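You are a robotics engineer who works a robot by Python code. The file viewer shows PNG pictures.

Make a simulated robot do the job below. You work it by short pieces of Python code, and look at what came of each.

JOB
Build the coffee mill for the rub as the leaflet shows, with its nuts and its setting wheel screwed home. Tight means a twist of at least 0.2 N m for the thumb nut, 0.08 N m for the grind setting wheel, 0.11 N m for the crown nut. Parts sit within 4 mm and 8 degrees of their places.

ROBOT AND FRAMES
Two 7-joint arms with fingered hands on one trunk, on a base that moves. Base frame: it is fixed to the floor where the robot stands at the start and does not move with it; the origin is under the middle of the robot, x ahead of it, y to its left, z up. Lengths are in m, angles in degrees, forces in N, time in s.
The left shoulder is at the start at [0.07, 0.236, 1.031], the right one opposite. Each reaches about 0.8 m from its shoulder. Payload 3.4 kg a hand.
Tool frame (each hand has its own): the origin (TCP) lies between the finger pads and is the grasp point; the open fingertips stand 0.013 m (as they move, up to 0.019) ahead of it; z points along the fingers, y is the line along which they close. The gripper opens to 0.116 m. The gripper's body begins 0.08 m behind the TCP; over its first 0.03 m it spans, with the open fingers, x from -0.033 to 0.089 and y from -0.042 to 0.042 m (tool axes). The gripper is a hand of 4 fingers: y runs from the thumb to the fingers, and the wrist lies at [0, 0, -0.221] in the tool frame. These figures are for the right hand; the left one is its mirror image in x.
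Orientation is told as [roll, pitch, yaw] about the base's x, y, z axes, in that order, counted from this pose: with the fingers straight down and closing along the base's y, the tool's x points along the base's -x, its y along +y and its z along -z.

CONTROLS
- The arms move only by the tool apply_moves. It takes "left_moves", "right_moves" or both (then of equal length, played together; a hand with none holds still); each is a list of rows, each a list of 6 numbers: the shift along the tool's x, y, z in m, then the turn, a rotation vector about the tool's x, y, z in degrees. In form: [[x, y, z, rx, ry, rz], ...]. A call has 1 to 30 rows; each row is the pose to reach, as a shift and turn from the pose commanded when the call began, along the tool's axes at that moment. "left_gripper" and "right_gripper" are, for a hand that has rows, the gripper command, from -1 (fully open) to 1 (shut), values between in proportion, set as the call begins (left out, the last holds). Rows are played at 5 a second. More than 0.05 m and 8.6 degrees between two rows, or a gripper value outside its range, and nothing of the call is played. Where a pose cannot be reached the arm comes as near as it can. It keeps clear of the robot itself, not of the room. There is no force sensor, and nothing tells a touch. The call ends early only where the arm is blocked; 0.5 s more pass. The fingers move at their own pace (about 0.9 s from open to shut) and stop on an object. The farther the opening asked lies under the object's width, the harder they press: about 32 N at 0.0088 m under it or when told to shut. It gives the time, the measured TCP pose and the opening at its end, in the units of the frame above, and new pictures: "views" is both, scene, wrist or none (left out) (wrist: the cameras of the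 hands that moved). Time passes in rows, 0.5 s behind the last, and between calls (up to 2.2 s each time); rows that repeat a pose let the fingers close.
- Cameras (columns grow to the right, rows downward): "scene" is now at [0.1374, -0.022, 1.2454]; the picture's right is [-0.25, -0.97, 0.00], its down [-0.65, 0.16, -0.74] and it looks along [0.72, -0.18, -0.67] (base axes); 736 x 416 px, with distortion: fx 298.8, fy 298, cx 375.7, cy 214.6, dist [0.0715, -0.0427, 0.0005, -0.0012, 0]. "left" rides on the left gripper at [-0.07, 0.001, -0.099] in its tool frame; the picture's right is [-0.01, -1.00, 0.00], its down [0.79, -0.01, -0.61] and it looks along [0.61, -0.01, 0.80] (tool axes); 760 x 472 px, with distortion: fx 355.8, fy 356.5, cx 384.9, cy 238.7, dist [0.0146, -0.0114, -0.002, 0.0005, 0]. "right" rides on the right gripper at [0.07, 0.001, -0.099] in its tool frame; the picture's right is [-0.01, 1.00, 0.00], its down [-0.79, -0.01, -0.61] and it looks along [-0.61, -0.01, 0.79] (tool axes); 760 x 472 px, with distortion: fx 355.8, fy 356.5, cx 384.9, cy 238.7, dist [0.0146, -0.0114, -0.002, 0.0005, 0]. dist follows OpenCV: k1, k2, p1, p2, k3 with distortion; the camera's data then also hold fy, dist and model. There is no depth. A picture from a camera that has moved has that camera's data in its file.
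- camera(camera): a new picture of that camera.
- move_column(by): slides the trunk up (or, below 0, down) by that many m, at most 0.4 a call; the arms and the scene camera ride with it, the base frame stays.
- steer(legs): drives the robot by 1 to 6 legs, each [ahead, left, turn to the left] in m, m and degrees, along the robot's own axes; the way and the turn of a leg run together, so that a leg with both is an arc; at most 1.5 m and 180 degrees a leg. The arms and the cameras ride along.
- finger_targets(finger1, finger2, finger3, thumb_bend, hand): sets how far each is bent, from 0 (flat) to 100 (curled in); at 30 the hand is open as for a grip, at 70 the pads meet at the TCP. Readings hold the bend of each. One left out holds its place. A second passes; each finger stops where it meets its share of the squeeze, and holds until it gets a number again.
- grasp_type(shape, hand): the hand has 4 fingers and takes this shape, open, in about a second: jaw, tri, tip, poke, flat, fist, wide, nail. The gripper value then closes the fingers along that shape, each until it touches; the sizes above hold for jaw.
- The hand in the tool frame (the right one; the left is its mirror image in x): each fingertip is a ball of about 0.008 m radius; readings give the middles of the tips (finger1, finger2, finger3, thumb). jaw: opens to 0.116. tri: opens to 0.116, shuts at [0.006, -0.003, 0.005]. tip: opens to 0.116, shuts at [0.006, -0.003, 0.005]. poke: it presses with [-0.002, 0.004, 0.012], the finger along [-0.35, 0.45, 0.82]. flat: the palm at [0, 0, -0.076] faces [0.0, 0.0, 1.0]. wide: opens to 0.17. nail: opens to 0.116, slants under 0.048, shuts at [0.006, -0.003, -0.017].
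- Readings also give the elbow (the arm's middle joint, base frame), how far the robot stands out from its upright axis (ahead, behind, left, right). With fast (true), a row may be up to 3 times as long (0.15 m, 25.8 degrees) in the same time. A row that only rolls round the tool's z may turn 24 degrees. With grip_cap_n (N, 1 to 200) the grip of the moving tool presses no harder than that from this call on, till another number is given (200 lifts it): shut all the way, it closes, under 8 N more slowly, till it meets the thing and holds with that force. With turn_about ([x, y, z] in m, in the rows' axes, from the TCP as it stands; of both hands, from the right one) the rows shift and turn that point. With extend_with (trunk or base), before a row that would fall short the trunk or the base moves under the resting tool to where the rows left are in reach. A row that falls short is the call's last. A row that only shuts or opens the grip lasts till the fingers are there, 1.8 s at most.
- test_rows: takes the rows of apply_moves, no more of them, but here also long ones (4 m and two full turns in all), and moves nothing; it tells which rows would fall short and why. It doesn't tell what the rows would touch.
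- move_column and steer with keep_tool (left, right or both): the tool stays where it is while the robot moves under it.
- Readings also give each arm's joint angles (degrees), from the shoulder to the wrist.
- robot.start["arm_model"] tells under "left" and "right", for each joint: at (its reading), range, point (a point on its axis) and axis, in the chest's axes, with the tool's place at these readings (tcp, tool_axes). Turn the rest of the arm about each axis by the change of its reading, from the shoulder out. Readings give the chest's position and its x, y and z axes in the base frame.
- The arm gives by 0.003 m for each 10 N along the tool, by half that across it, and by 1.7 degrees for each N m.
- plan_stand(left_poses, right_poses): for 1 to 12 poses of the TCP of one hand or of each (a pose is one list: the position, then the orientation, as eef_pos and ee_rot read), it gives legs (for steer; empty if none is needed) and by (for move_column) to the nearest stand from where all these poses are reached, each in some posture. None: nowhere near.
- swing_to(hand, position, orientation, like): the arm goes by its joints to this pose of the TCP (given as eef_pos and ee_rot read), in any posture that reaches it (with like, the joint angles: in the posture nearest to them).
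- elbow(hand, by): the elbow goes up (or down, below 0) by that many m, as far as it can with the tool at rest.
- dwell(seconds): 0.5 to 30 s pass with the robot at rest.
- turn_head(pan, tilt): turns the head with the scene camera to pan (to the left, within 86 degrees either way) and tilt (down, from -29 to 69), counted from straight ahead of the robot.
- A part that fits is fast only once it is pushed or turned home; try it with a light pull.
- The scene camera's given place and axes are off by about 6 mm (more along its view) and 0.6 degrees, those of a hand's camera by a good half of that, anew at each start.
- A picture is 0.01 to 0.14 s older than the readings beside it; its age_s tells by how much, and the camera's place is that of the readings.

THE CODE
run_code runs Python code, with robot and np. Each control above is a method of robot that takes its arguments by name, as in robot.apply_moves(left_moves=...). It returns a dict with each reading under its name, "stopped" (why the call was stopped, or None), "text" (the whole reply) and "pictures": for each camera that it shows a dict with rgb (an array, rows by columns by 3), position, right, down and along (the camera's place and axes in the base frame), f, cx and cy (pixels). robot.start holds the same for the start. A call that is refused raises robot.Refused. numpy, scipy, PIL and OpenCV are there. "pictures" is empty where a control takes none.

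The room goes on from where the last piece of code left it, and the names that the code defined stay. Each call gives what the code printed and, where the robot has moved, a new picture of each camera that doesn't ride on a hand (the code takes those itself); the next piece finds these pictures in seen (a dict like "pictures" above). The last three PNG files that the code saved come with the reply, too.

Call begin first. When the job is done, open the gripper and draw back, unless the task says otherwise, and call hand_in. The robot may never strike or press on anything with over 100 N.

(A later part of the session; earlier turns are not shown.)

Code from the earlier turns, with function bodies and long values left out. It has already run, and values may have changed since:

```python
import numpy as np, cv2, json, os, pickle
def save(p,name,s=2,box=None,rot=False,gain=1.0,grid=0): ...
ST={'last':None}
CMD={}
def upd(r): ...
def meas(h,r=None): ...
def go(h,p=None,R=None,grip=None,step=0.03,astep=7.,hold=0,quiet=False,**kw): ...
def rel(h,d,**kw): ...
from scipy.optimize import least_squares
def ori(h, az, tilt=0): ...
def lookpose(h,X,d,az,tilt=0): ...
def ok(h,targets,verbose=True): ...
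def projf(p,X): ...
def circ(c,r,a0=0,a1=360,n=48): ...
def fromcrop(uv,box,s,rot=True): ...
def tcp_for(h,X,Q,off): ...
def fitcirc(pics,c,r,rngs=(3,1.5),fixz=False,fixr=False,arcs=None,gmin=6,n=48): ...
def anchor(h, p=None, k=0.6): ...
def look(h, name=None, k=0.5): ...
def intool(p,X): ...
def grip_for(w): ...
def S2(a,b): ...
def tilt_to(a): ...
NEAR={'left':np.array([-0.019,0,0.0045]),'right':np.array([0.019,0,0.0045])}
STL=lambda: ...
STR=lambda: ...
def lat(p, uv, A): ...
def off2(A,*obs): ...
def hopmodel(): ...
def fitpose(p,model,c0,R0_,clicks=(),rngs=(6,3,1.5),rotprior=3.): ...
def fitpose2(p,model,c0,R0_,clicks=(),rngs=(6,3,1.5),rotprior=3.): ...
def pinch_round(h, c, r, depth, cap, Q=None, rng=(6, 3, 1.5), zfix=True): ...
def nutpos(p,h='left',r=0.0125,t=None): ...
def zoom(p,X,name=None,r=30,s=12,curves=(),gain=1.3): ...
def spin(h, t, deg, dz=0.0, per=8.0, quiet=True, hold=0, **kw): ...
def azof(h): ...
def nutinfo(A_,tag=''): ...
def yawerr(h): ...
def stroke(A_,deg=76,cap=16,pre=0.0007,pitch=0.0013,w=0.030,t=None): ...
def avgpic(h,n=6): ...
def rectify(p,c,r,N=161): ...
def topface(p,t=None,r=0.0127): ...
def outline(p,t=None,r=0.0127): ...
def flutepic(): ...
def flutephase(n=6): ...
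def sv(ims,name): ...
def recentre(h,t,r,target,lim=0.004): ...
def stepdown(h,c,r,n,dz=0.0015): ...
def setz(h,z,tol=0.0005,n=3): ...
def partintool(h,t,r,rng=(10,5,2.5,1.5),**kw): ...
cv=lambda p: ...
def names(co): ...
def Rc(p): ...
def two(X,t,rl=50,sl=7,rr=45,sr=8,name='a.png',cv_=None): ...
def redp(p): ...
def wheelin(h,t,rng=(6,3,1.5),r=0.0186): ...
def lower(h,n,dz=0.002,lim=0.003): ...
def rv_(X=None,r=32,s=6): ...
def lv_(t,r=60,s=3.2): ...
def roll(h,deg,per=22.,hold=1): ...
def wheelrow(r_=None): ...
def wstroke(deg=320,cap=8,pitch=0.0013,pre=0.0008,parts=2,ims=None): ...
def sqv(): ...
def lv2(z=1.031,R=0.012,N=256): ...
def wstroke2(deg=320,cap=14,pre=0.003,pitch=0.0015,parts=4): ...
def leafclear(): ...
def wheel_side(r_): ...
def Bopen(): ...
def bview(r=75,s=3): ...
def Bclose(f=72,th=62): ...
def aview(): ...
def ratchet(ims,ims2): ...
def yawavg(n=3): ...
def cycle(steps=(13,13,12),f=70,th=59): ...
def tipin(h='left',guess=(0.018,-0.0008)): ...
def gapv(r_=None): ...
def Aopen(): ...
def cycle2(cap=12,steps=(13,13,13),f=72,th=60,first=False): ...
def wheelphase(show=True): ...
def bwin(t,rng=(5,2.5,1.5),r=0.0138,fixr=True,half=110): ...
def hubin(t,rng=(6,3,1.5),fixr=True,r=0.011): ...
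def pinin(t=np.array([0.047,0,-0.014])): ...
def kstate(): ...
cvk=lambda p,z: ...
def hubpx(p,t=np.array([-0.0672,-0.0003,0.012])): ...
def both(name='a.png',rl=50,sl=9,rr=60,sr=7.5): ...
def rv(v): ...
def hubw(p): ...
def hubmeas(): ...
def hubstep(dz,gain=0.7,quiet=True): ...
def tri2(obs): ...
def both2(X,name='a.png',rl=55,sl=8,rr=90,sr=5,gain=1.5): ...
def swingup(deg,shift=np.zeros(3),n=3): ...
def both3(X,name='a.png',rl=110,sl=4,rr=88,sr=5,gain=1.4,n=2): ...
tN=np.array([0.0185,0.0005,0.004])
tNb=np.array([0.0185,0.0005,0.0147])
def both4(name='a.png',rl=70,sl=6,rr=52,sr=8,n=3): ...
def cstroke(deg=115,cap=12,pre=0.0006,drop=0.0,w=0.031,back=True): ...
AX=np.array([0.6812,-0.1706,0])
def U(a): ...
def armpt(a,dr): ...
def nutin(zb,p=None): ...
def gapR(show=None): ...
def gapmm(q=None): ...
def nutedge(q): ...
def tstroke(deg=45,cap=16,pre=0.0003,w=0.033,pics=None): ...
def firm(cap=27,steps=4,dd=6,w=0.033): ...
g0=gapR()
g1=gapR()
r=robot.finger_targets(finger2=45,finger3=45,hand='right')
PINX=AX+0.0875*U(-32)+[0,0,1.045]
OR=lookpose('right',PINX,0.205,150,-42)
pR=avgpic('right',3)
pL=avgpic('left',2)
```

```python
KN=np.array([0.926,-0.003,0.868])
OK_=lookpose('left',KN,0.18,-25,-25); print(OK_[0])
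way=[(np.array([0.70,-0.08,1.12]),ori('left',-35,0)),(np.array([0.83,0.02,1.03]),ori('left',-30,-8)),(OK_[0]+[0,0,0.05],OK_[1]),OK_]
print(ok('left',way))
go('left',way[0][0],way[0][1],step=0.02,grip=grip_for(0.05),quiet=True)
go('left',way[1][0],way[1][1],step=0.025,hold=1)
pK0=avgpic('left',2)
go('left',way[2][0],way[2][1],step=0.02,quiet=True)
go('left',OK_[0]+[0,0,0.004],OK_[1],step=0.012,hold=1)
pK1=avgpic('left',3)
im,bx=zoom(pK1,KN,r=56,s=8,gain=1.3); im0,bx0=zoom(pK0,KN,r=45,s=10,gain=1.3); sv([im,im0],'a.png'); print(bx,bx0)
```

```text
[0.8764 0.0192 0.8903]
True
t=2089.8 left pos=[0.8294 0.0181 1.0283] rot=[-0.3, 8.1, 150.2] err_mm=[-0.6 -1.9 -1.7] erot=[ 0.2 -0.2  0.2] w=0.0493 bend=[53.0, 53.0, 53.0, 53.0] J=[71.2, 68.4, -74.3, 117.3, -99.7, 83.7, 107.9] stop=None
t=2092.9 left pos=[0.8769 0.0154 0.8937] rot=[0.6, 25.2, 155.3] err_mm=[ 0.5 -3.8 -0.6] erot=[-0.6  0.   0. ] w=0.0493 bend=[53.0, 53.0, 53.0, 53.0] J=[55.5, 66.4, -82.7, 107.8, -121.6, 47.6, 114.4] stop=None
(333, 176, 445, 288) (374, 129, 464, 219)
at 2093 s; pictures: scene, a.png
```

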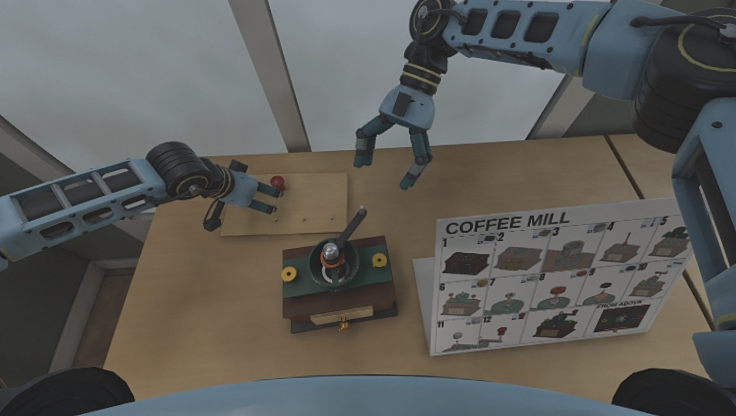

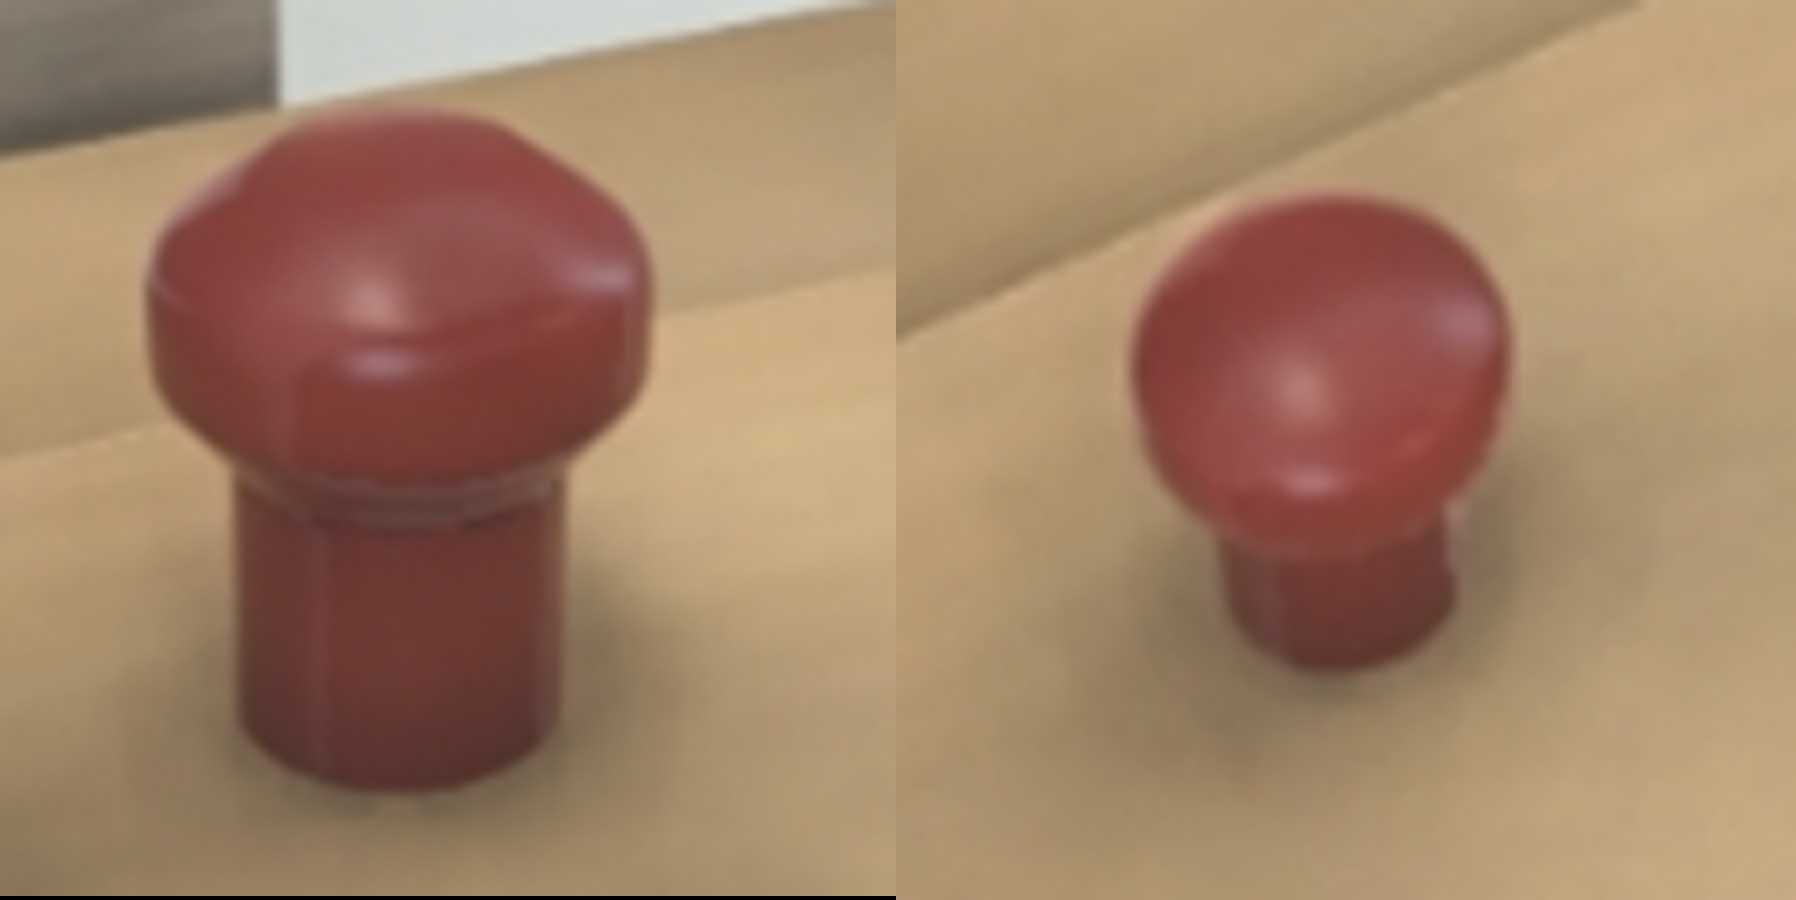

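```python
kb,res=tri2([(pK1,fromcrop((401,275),bx,8)),(pK0,fromcrop((1322-896,352),bx0,10))]); print(kb,res)
k0,res=tri2([(pK1,fromcrop((399,712),bx,8)),(pK0,fromcrop((1340-896,582),bx0,10))]); print(k0,res)
x,e=fitcirc([pK1,pK0],k0,0.0105,rngs=(3,1.5),arcs=[(-25+100,-25+260)]*2,fixr=False); print(x,e)
kc=np.r_[(kb[:2]+k0[:2])/2,kb[2]-0.0035]
Qk2=ori('left',-75,0)
go('left',CMD['left'][0]+[0,0,0.045],step=0.015,quiet=True)
go('left',tcp_for('left',kc+[0,0,0.045],Qk2,NEAR['left']),Qk2,grip=grip_for(0.044),step=0.015,quiet=True)
go('left',tcp_for('left',kc+[0,0,0.018],Qk2,NEAR['left']),Qk2,step=0.008,hold=1)
p=avgpic('left',3)
im,bx=zoom(p,kc,r=140,s=3,gain=1.3,curves=[circ(kc+[0,0,0.0035],0.0152)[0],circ(kc-[0,0,0.0035],0.0152)[0]]); sv([im],'a.png'); print(intool(p,kc))
```

```text
[0.8311 0.0326 1.0138] [-9.4 -0.8  0.9  0. ]
[0.8253 0.0343 1.0081] [-4.4 -0.5 -0.7 -0. ]
[0.8253 0.0343 1.0081 0.0105] nan
t=2097.6 left pos=[0.8339 0.0145 1.0331] rot=[-0.4, 0.2, 105.3] err_mm=[ 0.2 -0.7  0.3] erot=[-0.1 -0.4  0.3] w=0.0442 bend=[55.0, 55.0, 55.0, 55.0] J=[76.2, 61.2, -77.9, 110.3, -96.5, 91.9, 63.4] stop=None
[-0.0191  0.0006  0.0224]
at 2098 s; pictures: scene, a.png
```

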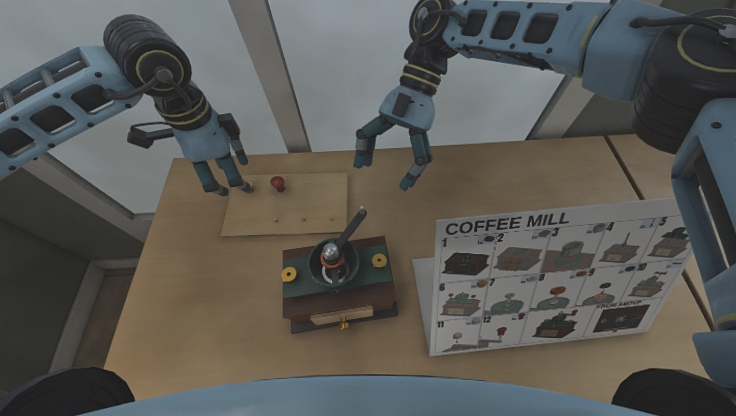

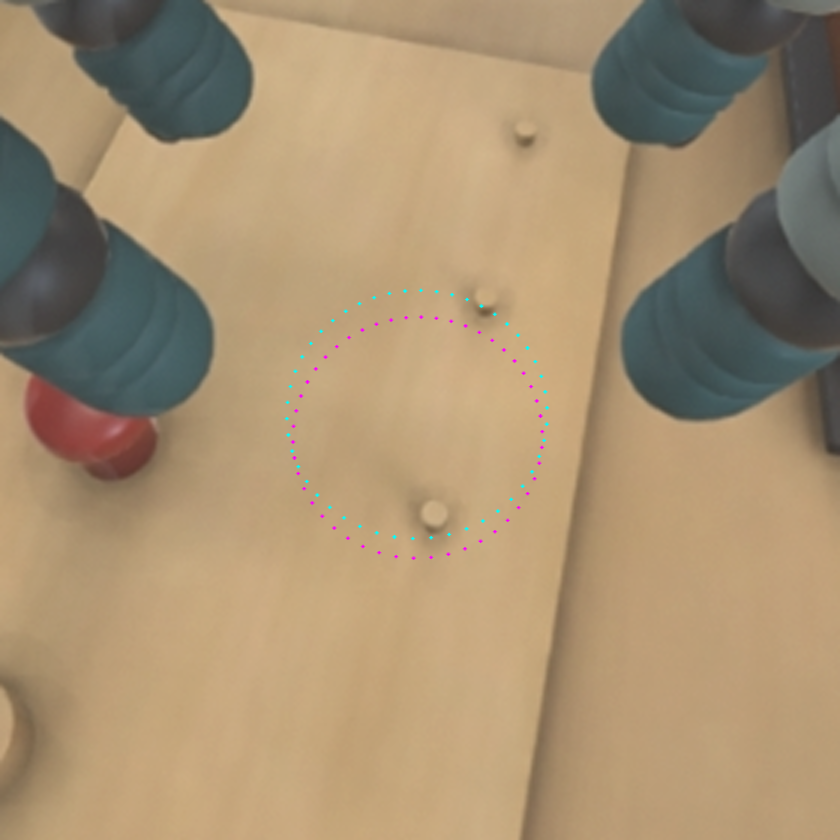

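```python
def tri2(obs,X0=(0.72,-0.2,1.03)):
    def f(X): return np.concatenate([projf(p,X[None])[0]-uv for p,uv in obs])
    s=least_squares(f,np.array(X0,float),x_scale=1e-3); return s.x,s.fun.round(1)
bxk=(333,176,445,288)
kb,res=tri2([(pK1,fromcrop((401,275),bxk,8)),(pK0,fromcrop((1322-896,352),bx0,10))],KN); print(kb,res)
k0,res=tri2([(pK1,fromcrop((399,712),bxk,8)),(pK0,fromcrop((1340-896,582),bx0,10))],KN); print(k0,res)
x,e=fitcirc([pK1,pK0],k0,0.0105,rngs=(3,1.5),arcs=[(-25+100,-25+260)]*2,fixr=False); print(x,e)
kc=np.r_[(kb[:2]+k0[:2])/2,kb[2]-0.0035]; print(kc)
if np.linalg.norm(kc-[0.926,-0.003,0.877])<0.01:
    go('left',tcp_for('left',kc+[0,0,0.06],Qk2,NEAR['left']),Qk2,step=0.02,quiet=True)
    go('left',tcp_for('left',kc+[0,0,0.018],Qk2,NEAR['left']),Qk2,step=0.008,hold=1)
    p=avgpic('left',3)
    im,bx=zoom(p,kc,r=140,s=3,gain=1.3,curves=[circ(kc+[0,0,0.0035],0.0152)[0],circ(kc-[0,0,0.0035],0.0152)[0]]); sv([im],'a.png'); print(intool(p,kc))
```

```text
[ 0.9284 -0.0018  0.8788] [-1.  -0.1  1.6  0. ]
[ 0.9274 -0.0012  0.8469] [-0.6 -0.1  1.1  0. ]
[ 0.9291 -0.0016  0.8468  0.0109] 0.18269864736440353
[ 0.9279 -0.0015  0.8753]
t=2101.9 left pos=[ 0.9334 -0.0219  0.8973] rot=[-0.4, 0.1, 105.3] err_mm=[ 0.  -2.2 -0.5] erot=[ 0.  -0.4  0.3] w=0.0442 bend=[55.0, 55.0, 55.0, 55.0] J=[67.7, 35.6, -83.4, 71.6, -105.5, 77.7, 51.8] stop=None
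[-0.019   0.0006  0.0225]
at 2102 s; pictures: scene, a.png
```

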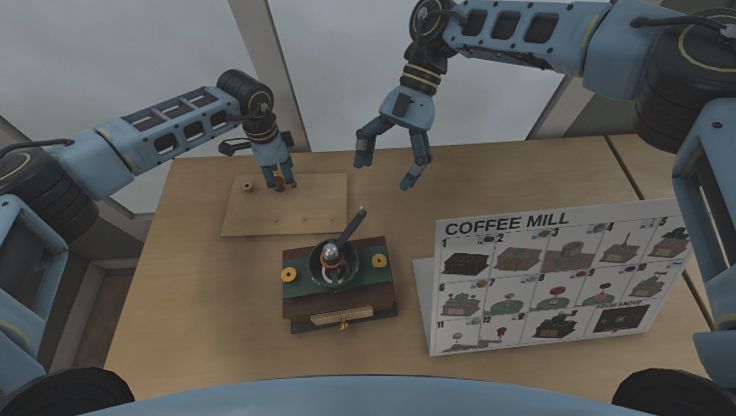

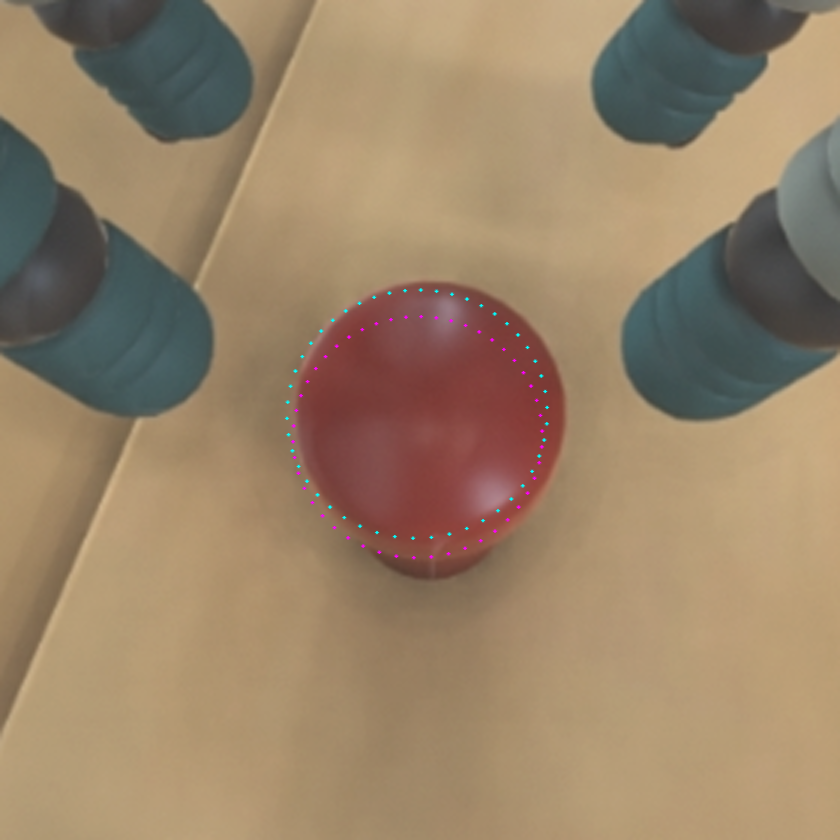

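```python
x,e=fitcirc([p],kc+[0,0,0.0035],0.0156,rngs=(6,3,1.5),fixz=True,arcs=[(-75-95,-75+95)]); print(x,e,intool(p,x[:3]))
kc2=np.r_[x[:2],kc[2]]
go('left',tcp_for('left',kc2+[0,0,0.008],Qk2,NEAR['left']),Qk2,step=0.005,quiet=True)
go('left',tcp_for('left',kc2,Qk2,NEAR['left']),Qk2,step=0.004,hold=1)
p=avgpic('left',3)
x,e=fitcirc([p],kc2+[0,0,0.0035],0.0156,rngs=(6,3,1.5),fixz=True,arcs=[(-75-95,-75+95)]); print(x,e,intool(p,x[:3]))
xs,e=fitcirc([p],np.r_[kc2[:2],0.8468],0.0108,rngs=(4,2),fixz=True,fixr=True,arcs=[(-75+140,-75+220)]); print(xs,e,intool(p,xs[:3]))
im,bx=zoom(p,kc,r=140,s=3,gain=1.3,curves=[circ(x[:3],x[3])[0],circ(xs[:3],0.0108)[0]]); sv([im],'a.png')
```

```text
[ 0.9265 -0.0026  0.8788  0.0156] 0.22707470806129296 [-0.0183  0.0022  0.019 ]
t=2103.7 left pos=[ 0.9326 -0.0219  0.8786] rot=[-0.3, 0.1, 105.3] err_mm=[ 0.6 -1.1 -1.2] erot=[-0.  -0.3  0.3] w=0.0442 bend=[55.0, 55.0, 55.0, 55.0] J=[66.2, 34.6, -83.9, 69.4, -106.1, 75.7, 51.0] stop=None
[ 0.9259 -0.0048  0.8788  0.0156] 0.18295380322511146 [-0.0171  0.0016  0.0009]
[ 0.9257 -0.0039  0.8468  0.0108] 0.09343385304521752 [-0.0181  0.0017  0.033 ]
at 2104 s; pictures: scene, a.png
```

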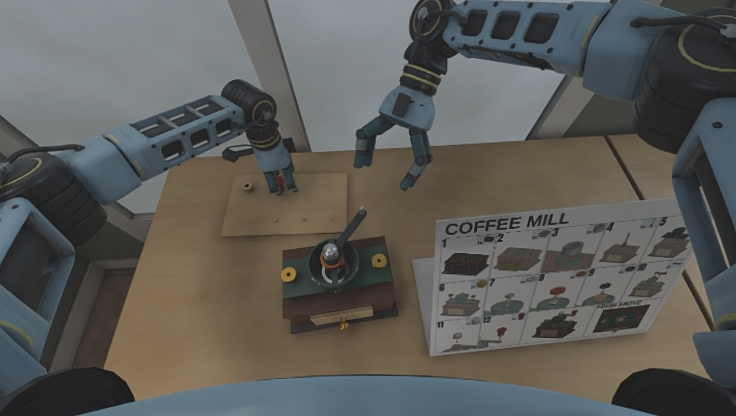

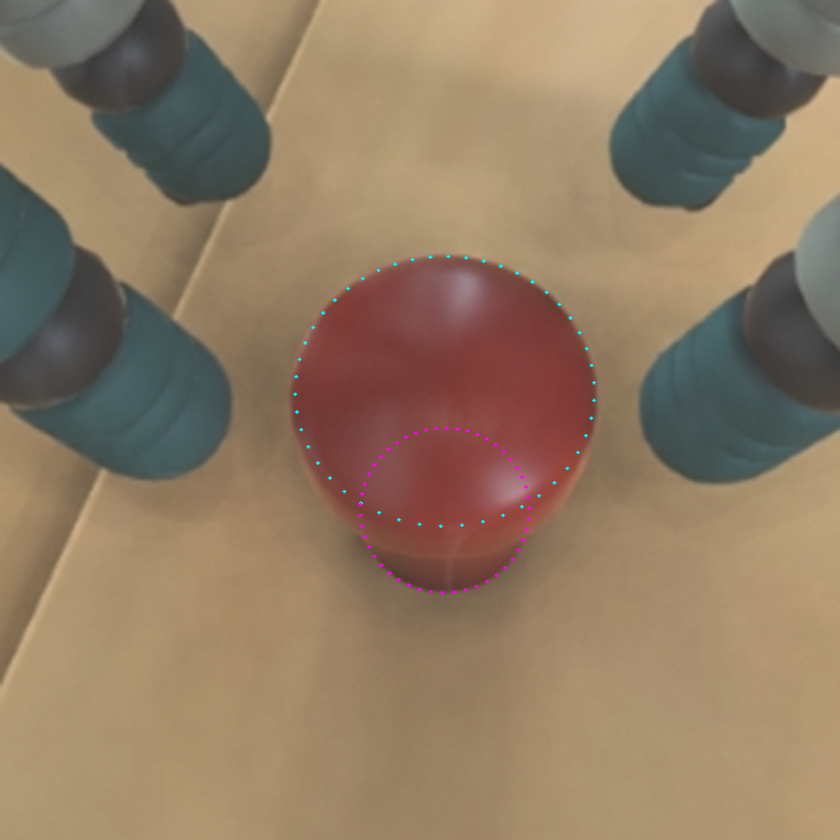

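```python
rel('left',Qk2@np.array([0.0004,0.0009,0])+[0,0,0.0003],hold=1,quiet=True)
go('left',grip=1,hold=4,grip_cap_n=16); print(ST['last']['left_fingertips'])
pa=avgpic('left',2)
rel('left',[0,0,0.005],hold=1,quiet=True); rel('left',[0,0,0.01],hold=1,step=0.005); print(ST['last']['left_fingertips'])
pb=avgpic('left',2)
sv([zoom(q,q['T']+q['TQ']@NEAR['left'],r=110,s=4,gain=1.3)[0] for q in (pa,pb)],'a.png')
```

```text
t=2106.5 left pos=[ 0.9323 -0.0232  0.8794] rot=[-0.4, 0.1, 105.3] err_mm=[ 1.1 -1.7 -0.7] erot=[ 0.  -0.4  0.3] w=0.0185 bend=[58.0, 72.0, 66.0, 62.0] J=[66.1, 34.7, -84.0, 69.8, -106.2, 75.7, 51.2] stop=None
[[-0.0196, 0.0251, 0.0052], [0.019, 0.0046, 0.0039], [0.0193, -0.014, 0.0044], [-0.0192, -0.0208, 0.0053]]
t=2108.4 left pos=[ 0.9313 -0.0219  0.8942] rot=[-0.4, 0.2, 105.3] err_mm=[ 0.1 -0.4 -0.9] erot=[-0.1 -0.4  0.3] w=0.0159 bend=[60.0, 72.0, 71.0, 62.0] J=[67.3, 35.7, -83.5, 71.8, -105.7, 77.3, 51.9] stop=None
[[-0.0188, 0.0229, 0.0044], [0.019, 0.0038, 0.004], [0.019, -0.0066, 0.005], [-0.0188, -0.0182, 0.0042]]
at 2108 s; pictures: scene, a.png
```

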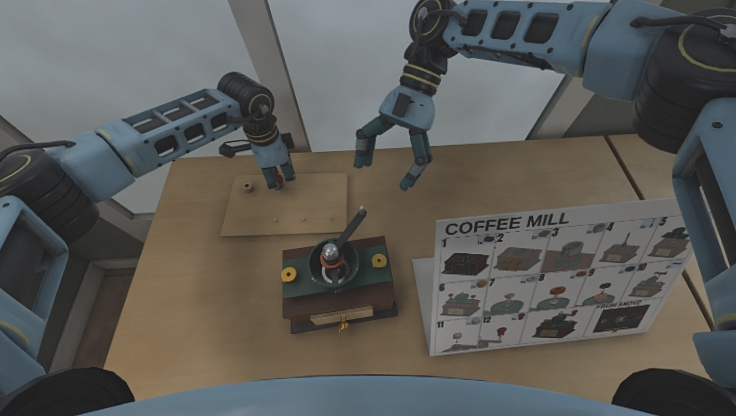

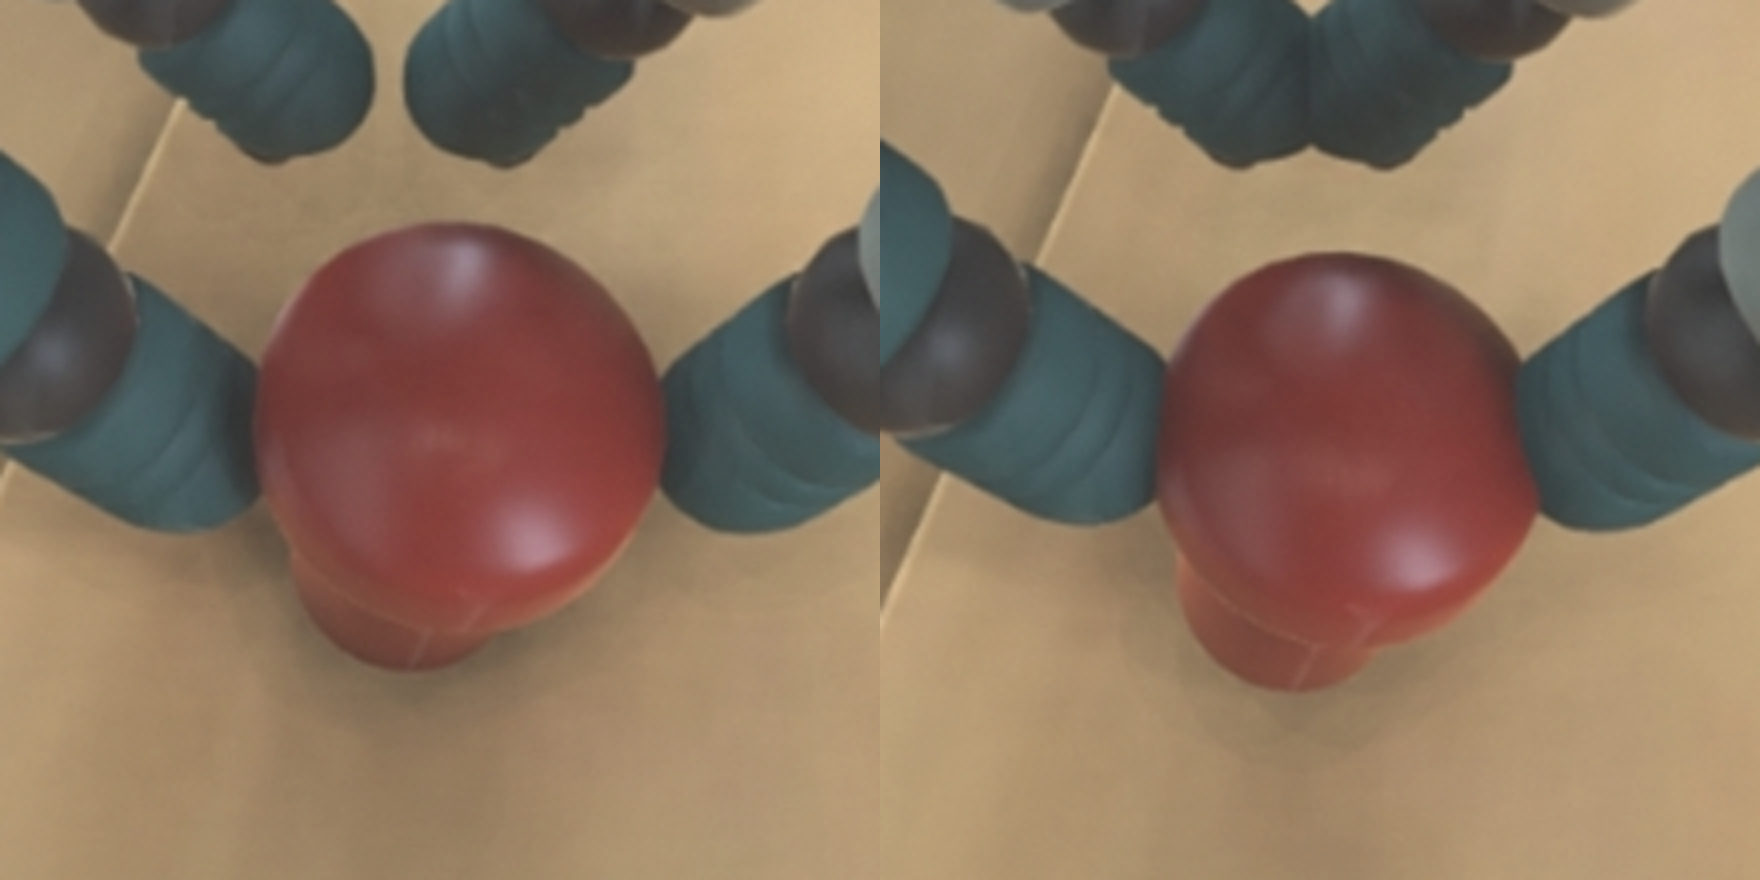

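```python
rel('left',Qk2@np.array([0.0,0.025,0]),hold=1,step=0.008)
p=avgpic('left',3); print(ST['last']['left_fingertips'])
im,bx=zoom(p,p['T']+p['TQ']@NEAR['left'],r=150,s=4,gain=1.3,curves=[circ(np.r_[0.9257,-0.0039,0.8468],0.0108)[0]]); sv([im],'a.png'); print(bx)
```

```text
t=2109.7 left pos=[ 0.9083 -0.0288  0.8951] rot=[-0.4, 0.1, 105.3] err_mm=[ 1.2 -0.9 -0. ] erot=[ 0.  -0.4  0.3] w=0.0159 bend=[60.0, 72.0, 71.0, 62.0] J=[66.3, 39.2, -83.9, 80.1, -107.0, 77.6, 56.9] stop=None
[[-0.0188, 0.0229, 0.0044], [0.019, 0.0038, 0.004], [0.019, -0.0066, 0.005], [-0.0188, -0.0182, 0.0042]]
(239, 17, 539, 317)
at 2110 s; pictures: scene, a.png
```

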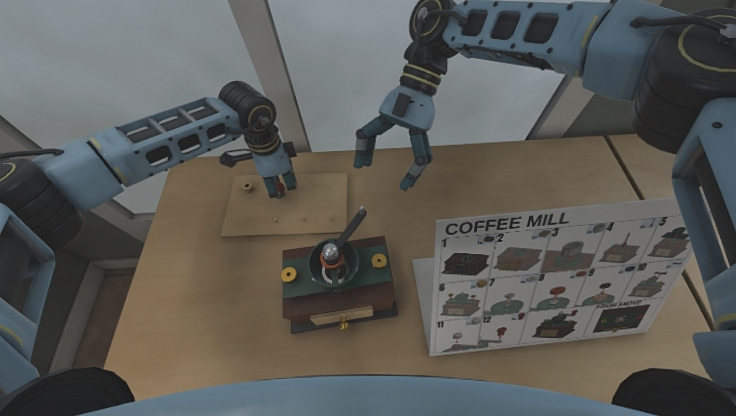

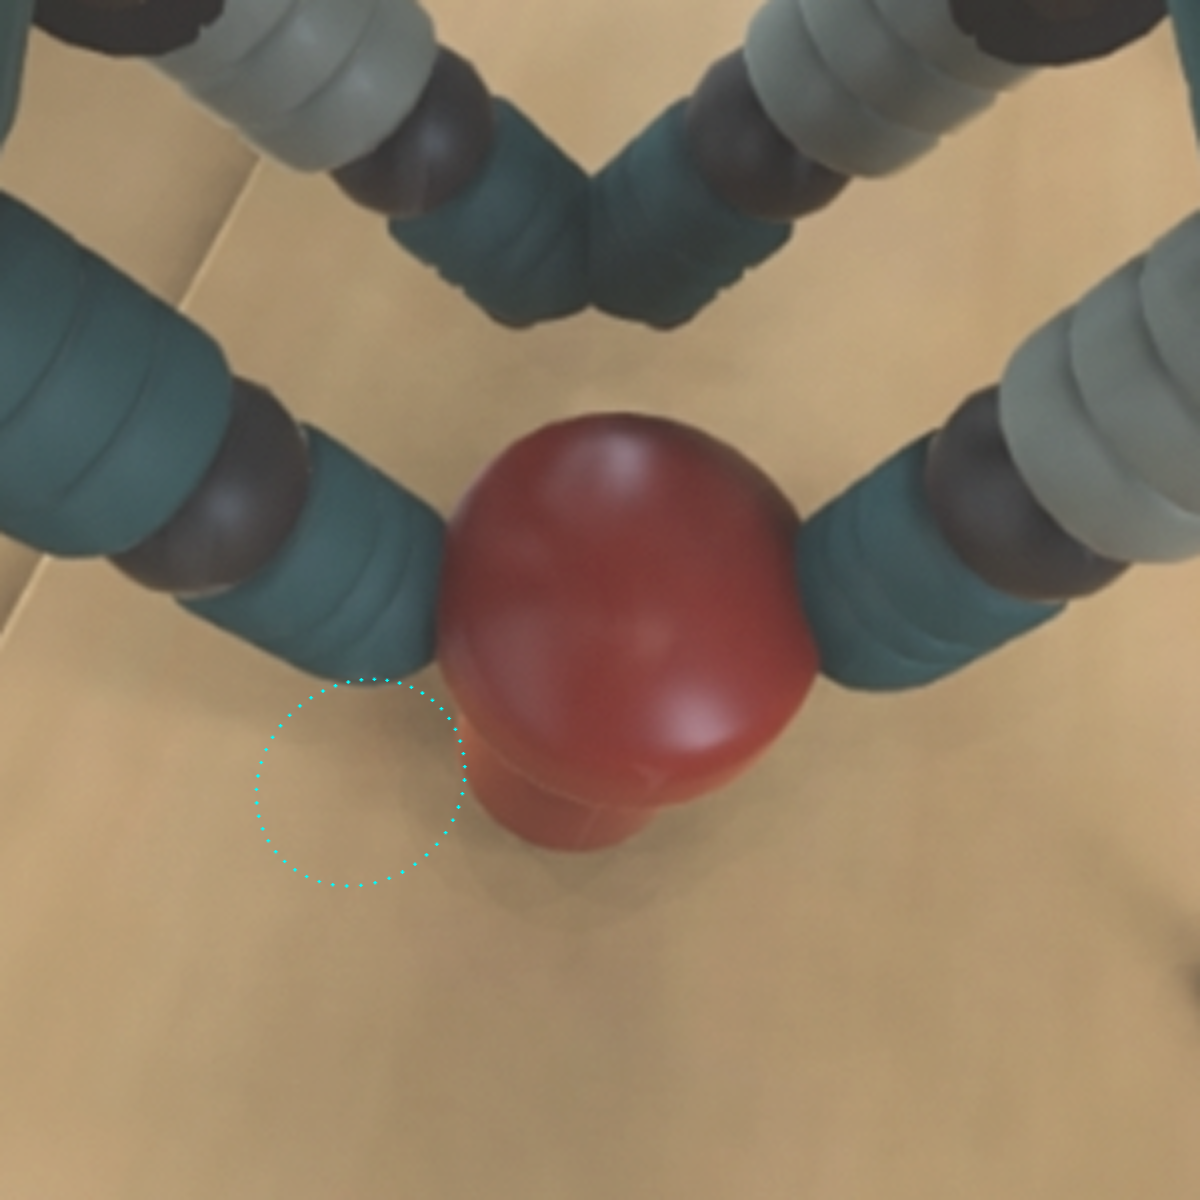

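```python
tK=np.array([-0.020,0.003,0.0045])
Xp=CMD['left'][0]+CMD['left'][1]@tK
Qt=Qk2@rv([-10,0,0]); print(Qt@np.array([0,-0.18,1]))
go('left',tcp_for('left',Xp,Qt,tK),Qt,astep=3,hold=1)
rel('left',[0,0,-0.011],step=0.004,hold=1)
ims=[]
for k in range(3):
    rel('left',[0,0,-0.002],hold=1); q=avgpic('left',2); ims.append(zoom(q,q['T']+q['TQ']@NEAR['left'],r=100,s=3,gain=1.3)[0])
sv(ims,'a.png')
```

```text
[ 0.0035  0.0009 -1.0161]
t=2111.0 left pos=[ 0.9089 -0.0288  0.8933] rot=[9.6, 0.2, 105.3] err_mm=[ 1.1 -1.1 -1.2] erot=[-0.1 -0.4  0.3] w=0.016 bend=[60.0, 72.0, 71.0, 62.0] J=[67.0, 33.1, -82.1, 66.0, -98.4, 83.9, 47.3] stop=None
t=2111.9 left pos=[ 0.9082 -0.0291  0.8839] rot=[9.5, 0.2, 105.3] err_mm=[ 0.4 -1.4  0.4] erot=[-0.1 -0.5  0.3] w=0.016 bend=[60.0, 72.0, 71.0, 62.0] J=[66.1, 32.3, -82.4, 64.7, -98.8, 82.7, 46.8] stop=None
t=2112.9 left pos=[ 0.9087 -0.0291  0.882 ] rot=[9.5, 0.2, 105.4] err_mm=[ 0.9 -1.4  0.5] erot=[-0.1 -0.5  0.4] w=0.0159 bend=[60.0, 72.0, 71.0, 62.0] J=[66.1, 32.1, -82.5, 64.3, -98.9, 82.7, 46.7] stop=None
t=2113.5 left pos=[ 0.9088 -0.0292  0.8815] rot=[9.6, 0.1, 105.4] err_mm=[ 1.  -1.5  2. ] erot=[ 0.  -0.4  0.4] w=0.016 bend=[60.0, 72.0, 71.0, 62.0] J=[66.0, 31.8, -82.5, 63.7, -98.9, 82.6, 46.4] stop=None
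t=2114.0 left pos=[ 0.9098 -0.0282  0.8816] rot=[9.6, 0.1, 105.5] err_mm=[ 2.  -0.5  4.1] erot=[ 0.  -0.4  0.5] w=0.0157 bend=[60.0, 72.0, 71.0, 62.0] J=[66.0, 31.6, -82.5, 63.4, -98.9, 82.6, 46.4] stop=None
at 2114 s; pictures: scene, a.png
```

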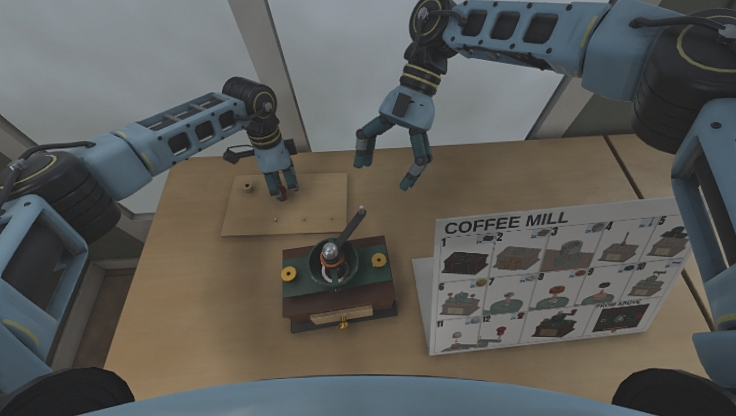

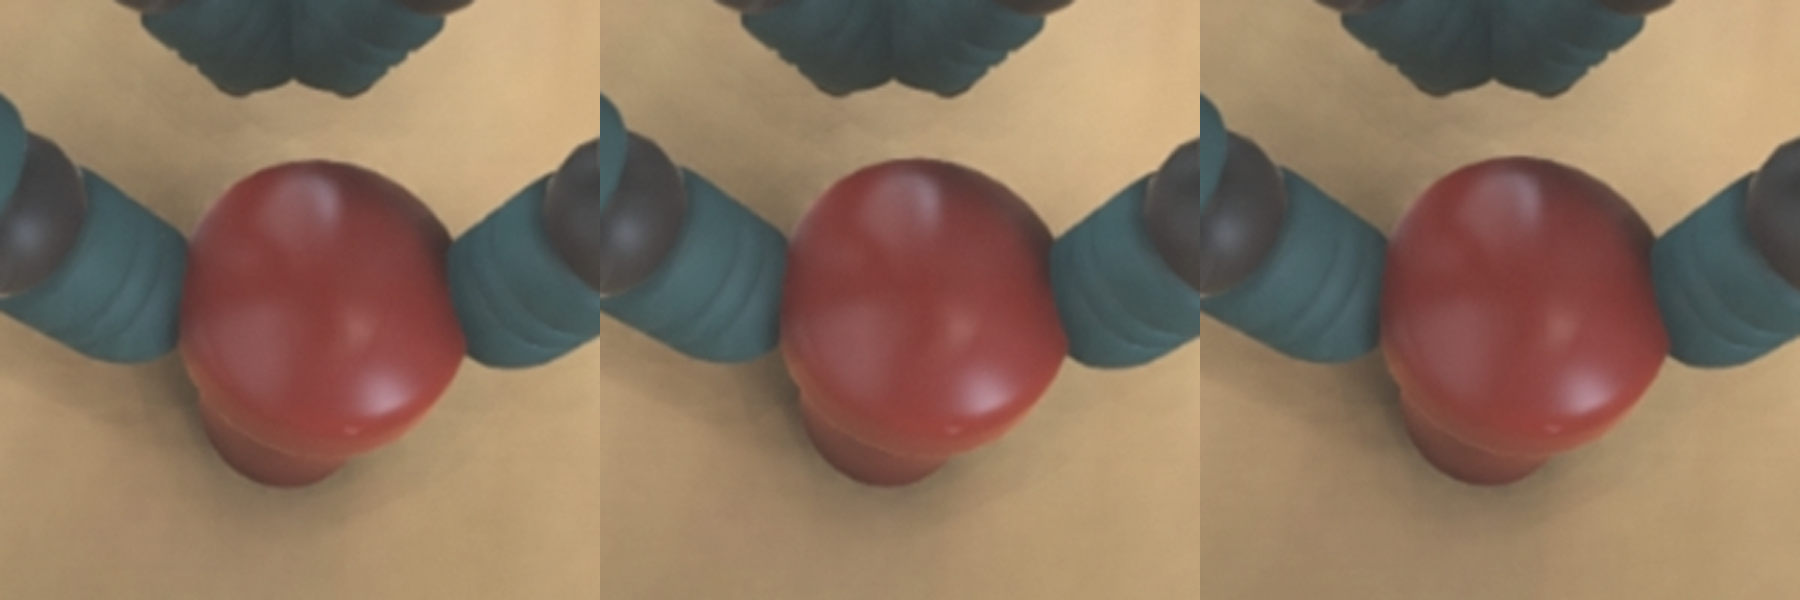

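```python
rel('left',[0,0,0.0035],hold=1,quiet=True)
go('left',grip=grip_for(0.046),hold=4)
Xp=CMD['left'][0]+CMD['left'][1]@tK
Xk=Xp.copy()
go('left',tcp_for('left',Xp,Qk2,NEAR['left']),Qk2,astep=3,hold=1)
p=avgpic('left',3)
x,e=fitcirc([p],np.r_[Xp[:2],0.8788],0.0156,rngs=(8,4,2),fixz=True,arcs=[(-75-95,-75+95)]); print(x,e,intool(p,x[:3]))
xs,e=fitcirc([p],np.r_[x[:2],0.8468],0.0108,rngs=(4,2),fixz=True,fixr=True,arcs=[(-75+140,-75+220)]); print(xs,e,intool(p,xs[:3]))
im,bx=zoom(p,x[:3],r=140,s=3,gain=1.3,curves=[circ(x[:3],x[3])[0],circ(xs[:3],0.0108)[0]]); sv([im],'a.png')
```

```text
t=2116.5 left pos=[ 0.9077 -0.0301  0.8802] rot=[9.6, 0.3, 105.4] err_mm=[-0.1 -2.4 -0.8] erot=[-0.2 -0.5  0.4] w=0.046 bend=[54.0, 54.0, 54.0, 54.0] J=[65.8, 32.1, -82.5, 64.3, -98.9, 82.4, 46.7] stop=None
t=2117.8 left pos=[ 0.9049 -0.0293  0.8823] rot=[-0.1, 0.2, 105.4] err_mm=[ 0.4 -1.7  0.7] erot=[-0.2 -0.1  0.4] w=0.046 bend=[54.0, 54.0, 54.0, 54.0] J=[67.1, 39.2, -87.0, 79.6, -105.8, 75.2, 57.1] stop=None
[ 0.8995 -0.0132  0.8788  0.0157] 0.1706136382533198 [-0.0152  0.0011  0.0028]
[ 0.8992 -0.012   0.8468  0.0108] 0.04365792685095474 [-0.0165  0.0011  0.0348]
at 2118 s; pictures: scene, a.png
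```

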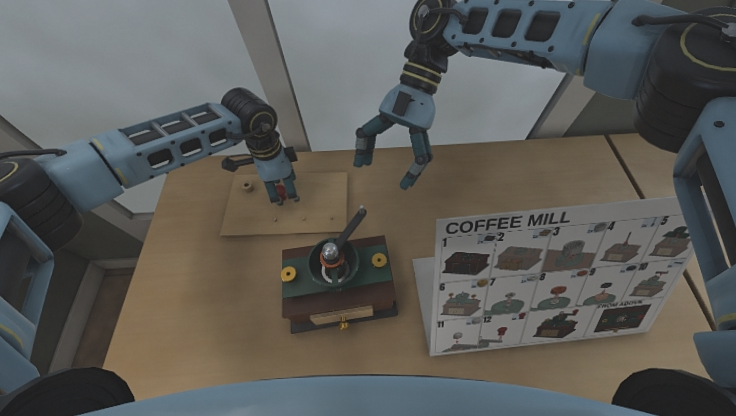

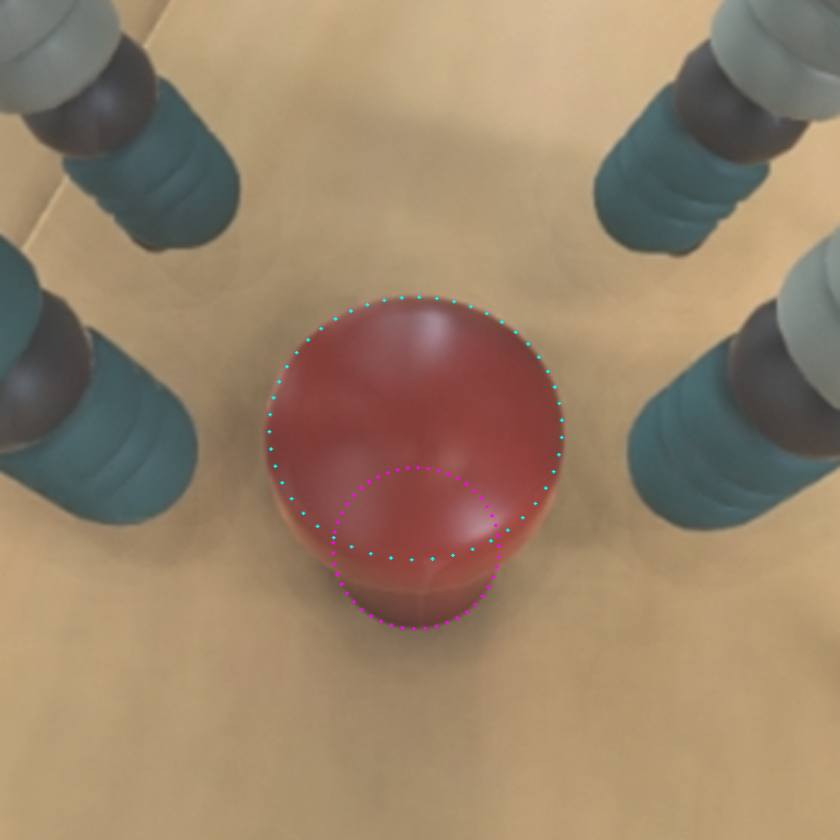

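```python
rel('left',Qk2@np.array([0.0022,0.0004,0])+[0,0,-0.008],step=0.004,quiet=True)
rel('left',[0,0,-0.0098],step=0.004,hold=1)
p=avgpic('left',3)
x,e=fitcirc([p],np.r_[xs[:2],0.8788],0.0156,rngs=(8,4,2),fixz=True,arcs=[(-75-95,-75+95)]); print(x,e,intool(p,x[:3]))
xs,e=fitcirc([p],np.r_[xs[:2],0.8468],0.0108,rngs=(6,4,2),fixz=True,fixr=True,arcs=[(-75+125,-75+235)]); print(xs,e,intool(p,xs[:3]))
im,bx=zoom(p,x[:3]-[0,0,0.01],r=140,s=3,gain=1.3,curves=[circ(x[:3],x[3])[0],circ(xs[:3],0.0108)[0],circ(xs[:3]+[0,0,0.012],0.0108)[0]]); sv([im],'a.png')
```

```text
t=2119.8 left pos=[ 0.905  -0.0313  0.8636] rot=[0.0, 0.2, 105.4] err_mm=[ 0.3 -1.5 -0.2] erot=[-0.2 -0.1  0.4] w=0.046 bend=[54.0, 54.0, 54.0, 54.0] J=[65.5, 37.6, -87.5, 77.1, -106.5, 73.3, 56.6] stop=None
[ 0.9    -0.013   0.8788  0.0157] 0.24872170484136769 [-0.0174  0.0001 -0.015 ]
[ 0.8996 -0.0119  0.8468  0.0108] 0.10595882674445325 [-0.0187  0.0001  0.017 ]
at 2120 s; pictures: scene, a.png
```

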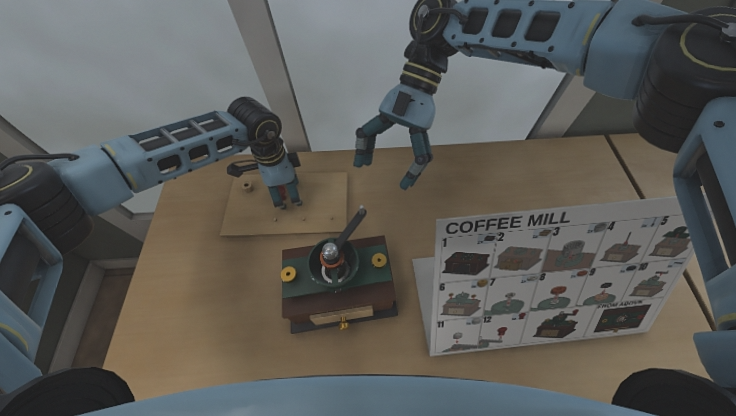

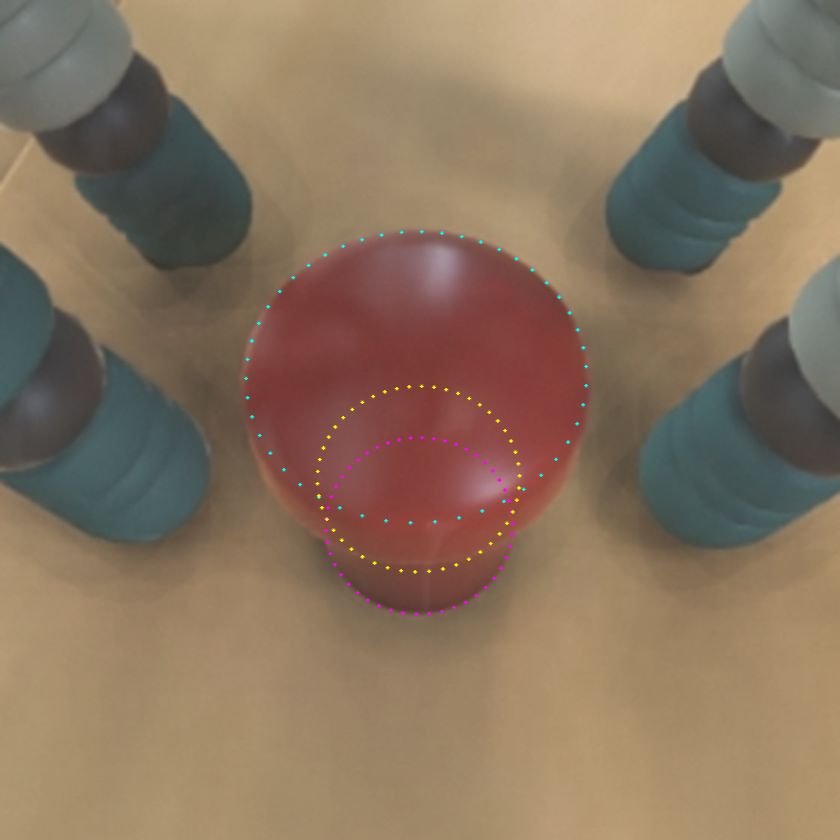

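```python
rel('left',Qk2@np.array([-0.0003,-0.0005,0]),hold=1,quiet=True)
go('left',grip=grip_for(0.027),hold=2,quiet=True)
go('left',grip=1,hold=6,grip_cap_n=5); print(ST['last']['left_fingertips'])
pa=avgpic('left',2)
go('left',grip=1,hold=4,grip_cap_n=13); print(ST['last']['left_fingertips'])
pb=avgpic('left',2)
rel('left',[0,0,0.005],hold=1,quiet=True); rel('left',[0,0,0.01],hold=1,step=0.005); print(ST['last']['left_fingertips'])
pc=avgpic('left',2)
sv([zoom(q,q['T']+q['TQ']@(NEAR['left']-[0,0,0.005]),r=100,s=3,gain=1.3)[0] for q in (pa,pb,pc)],'a.png')
```

```text
t=2123.9 left pos=[ 0.9051 -0.0311  0.8629] rot=[0.0, 0.2, 105.4] err_mm=[ 0.  -1.7 -0.9] erot=[-0.2 -0.1  0.4] w=0.0113 bend=[64.0, 71.0, 71.0, 64.0] J=[65.6, 37.5, -87.5, 76.7, -106.4, 73.3, 56.3] stop=None
[[-0.019, 0.017, 0.0051], [0.0196, 0.0066, 0.004], [0.0191, -0.0057, 0.004], [-0.0188, -0.0162, 0.0036]]
t=2125.0 left pos=[ 0.9051 -0.0311  0.8629] rot=[0.0, 0.2, 105.4] err_mm=[ 0.  -1.7 -0.9] erot=[-0.2 -0.1  0.4] w=0.0105 bend=[64.0, 71.0, 71.0, 65.0] J=[65.6, 37.5, -87.5, 76.7, -106.4, 73.3, 56.3] stop=None
[[-0.019, 0.017, 0.0051], [0.0192, 0.0049, 0.004], [0.0191, -0.0055, 0.0031], [-0.0193, -0.0152, 0.0048]]
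t=2126.4 left pos=[ 0.9055 -0.0323  0.8777] rot=[-0.2, 0.3, 105.3] err_mm=[ 0.4 -2.9 -1.1] erot=[-0.2 -0.3  0.3] w=0.0105 bend=[64.0, 71.0, 71.0, 65.0] J=[66.7, 38.5, -86.9, 78.8, -106.0, 74.9, 57.0] stop=None
[[-0.019, 0.017, 0.0051], [0.0192, 0.0049, 0.004], [0.0191, -0.0055, 0.0031], [-0.0193, -0.0152, 0.0048]]
at 2126 s; pictures: scene, a.png
```

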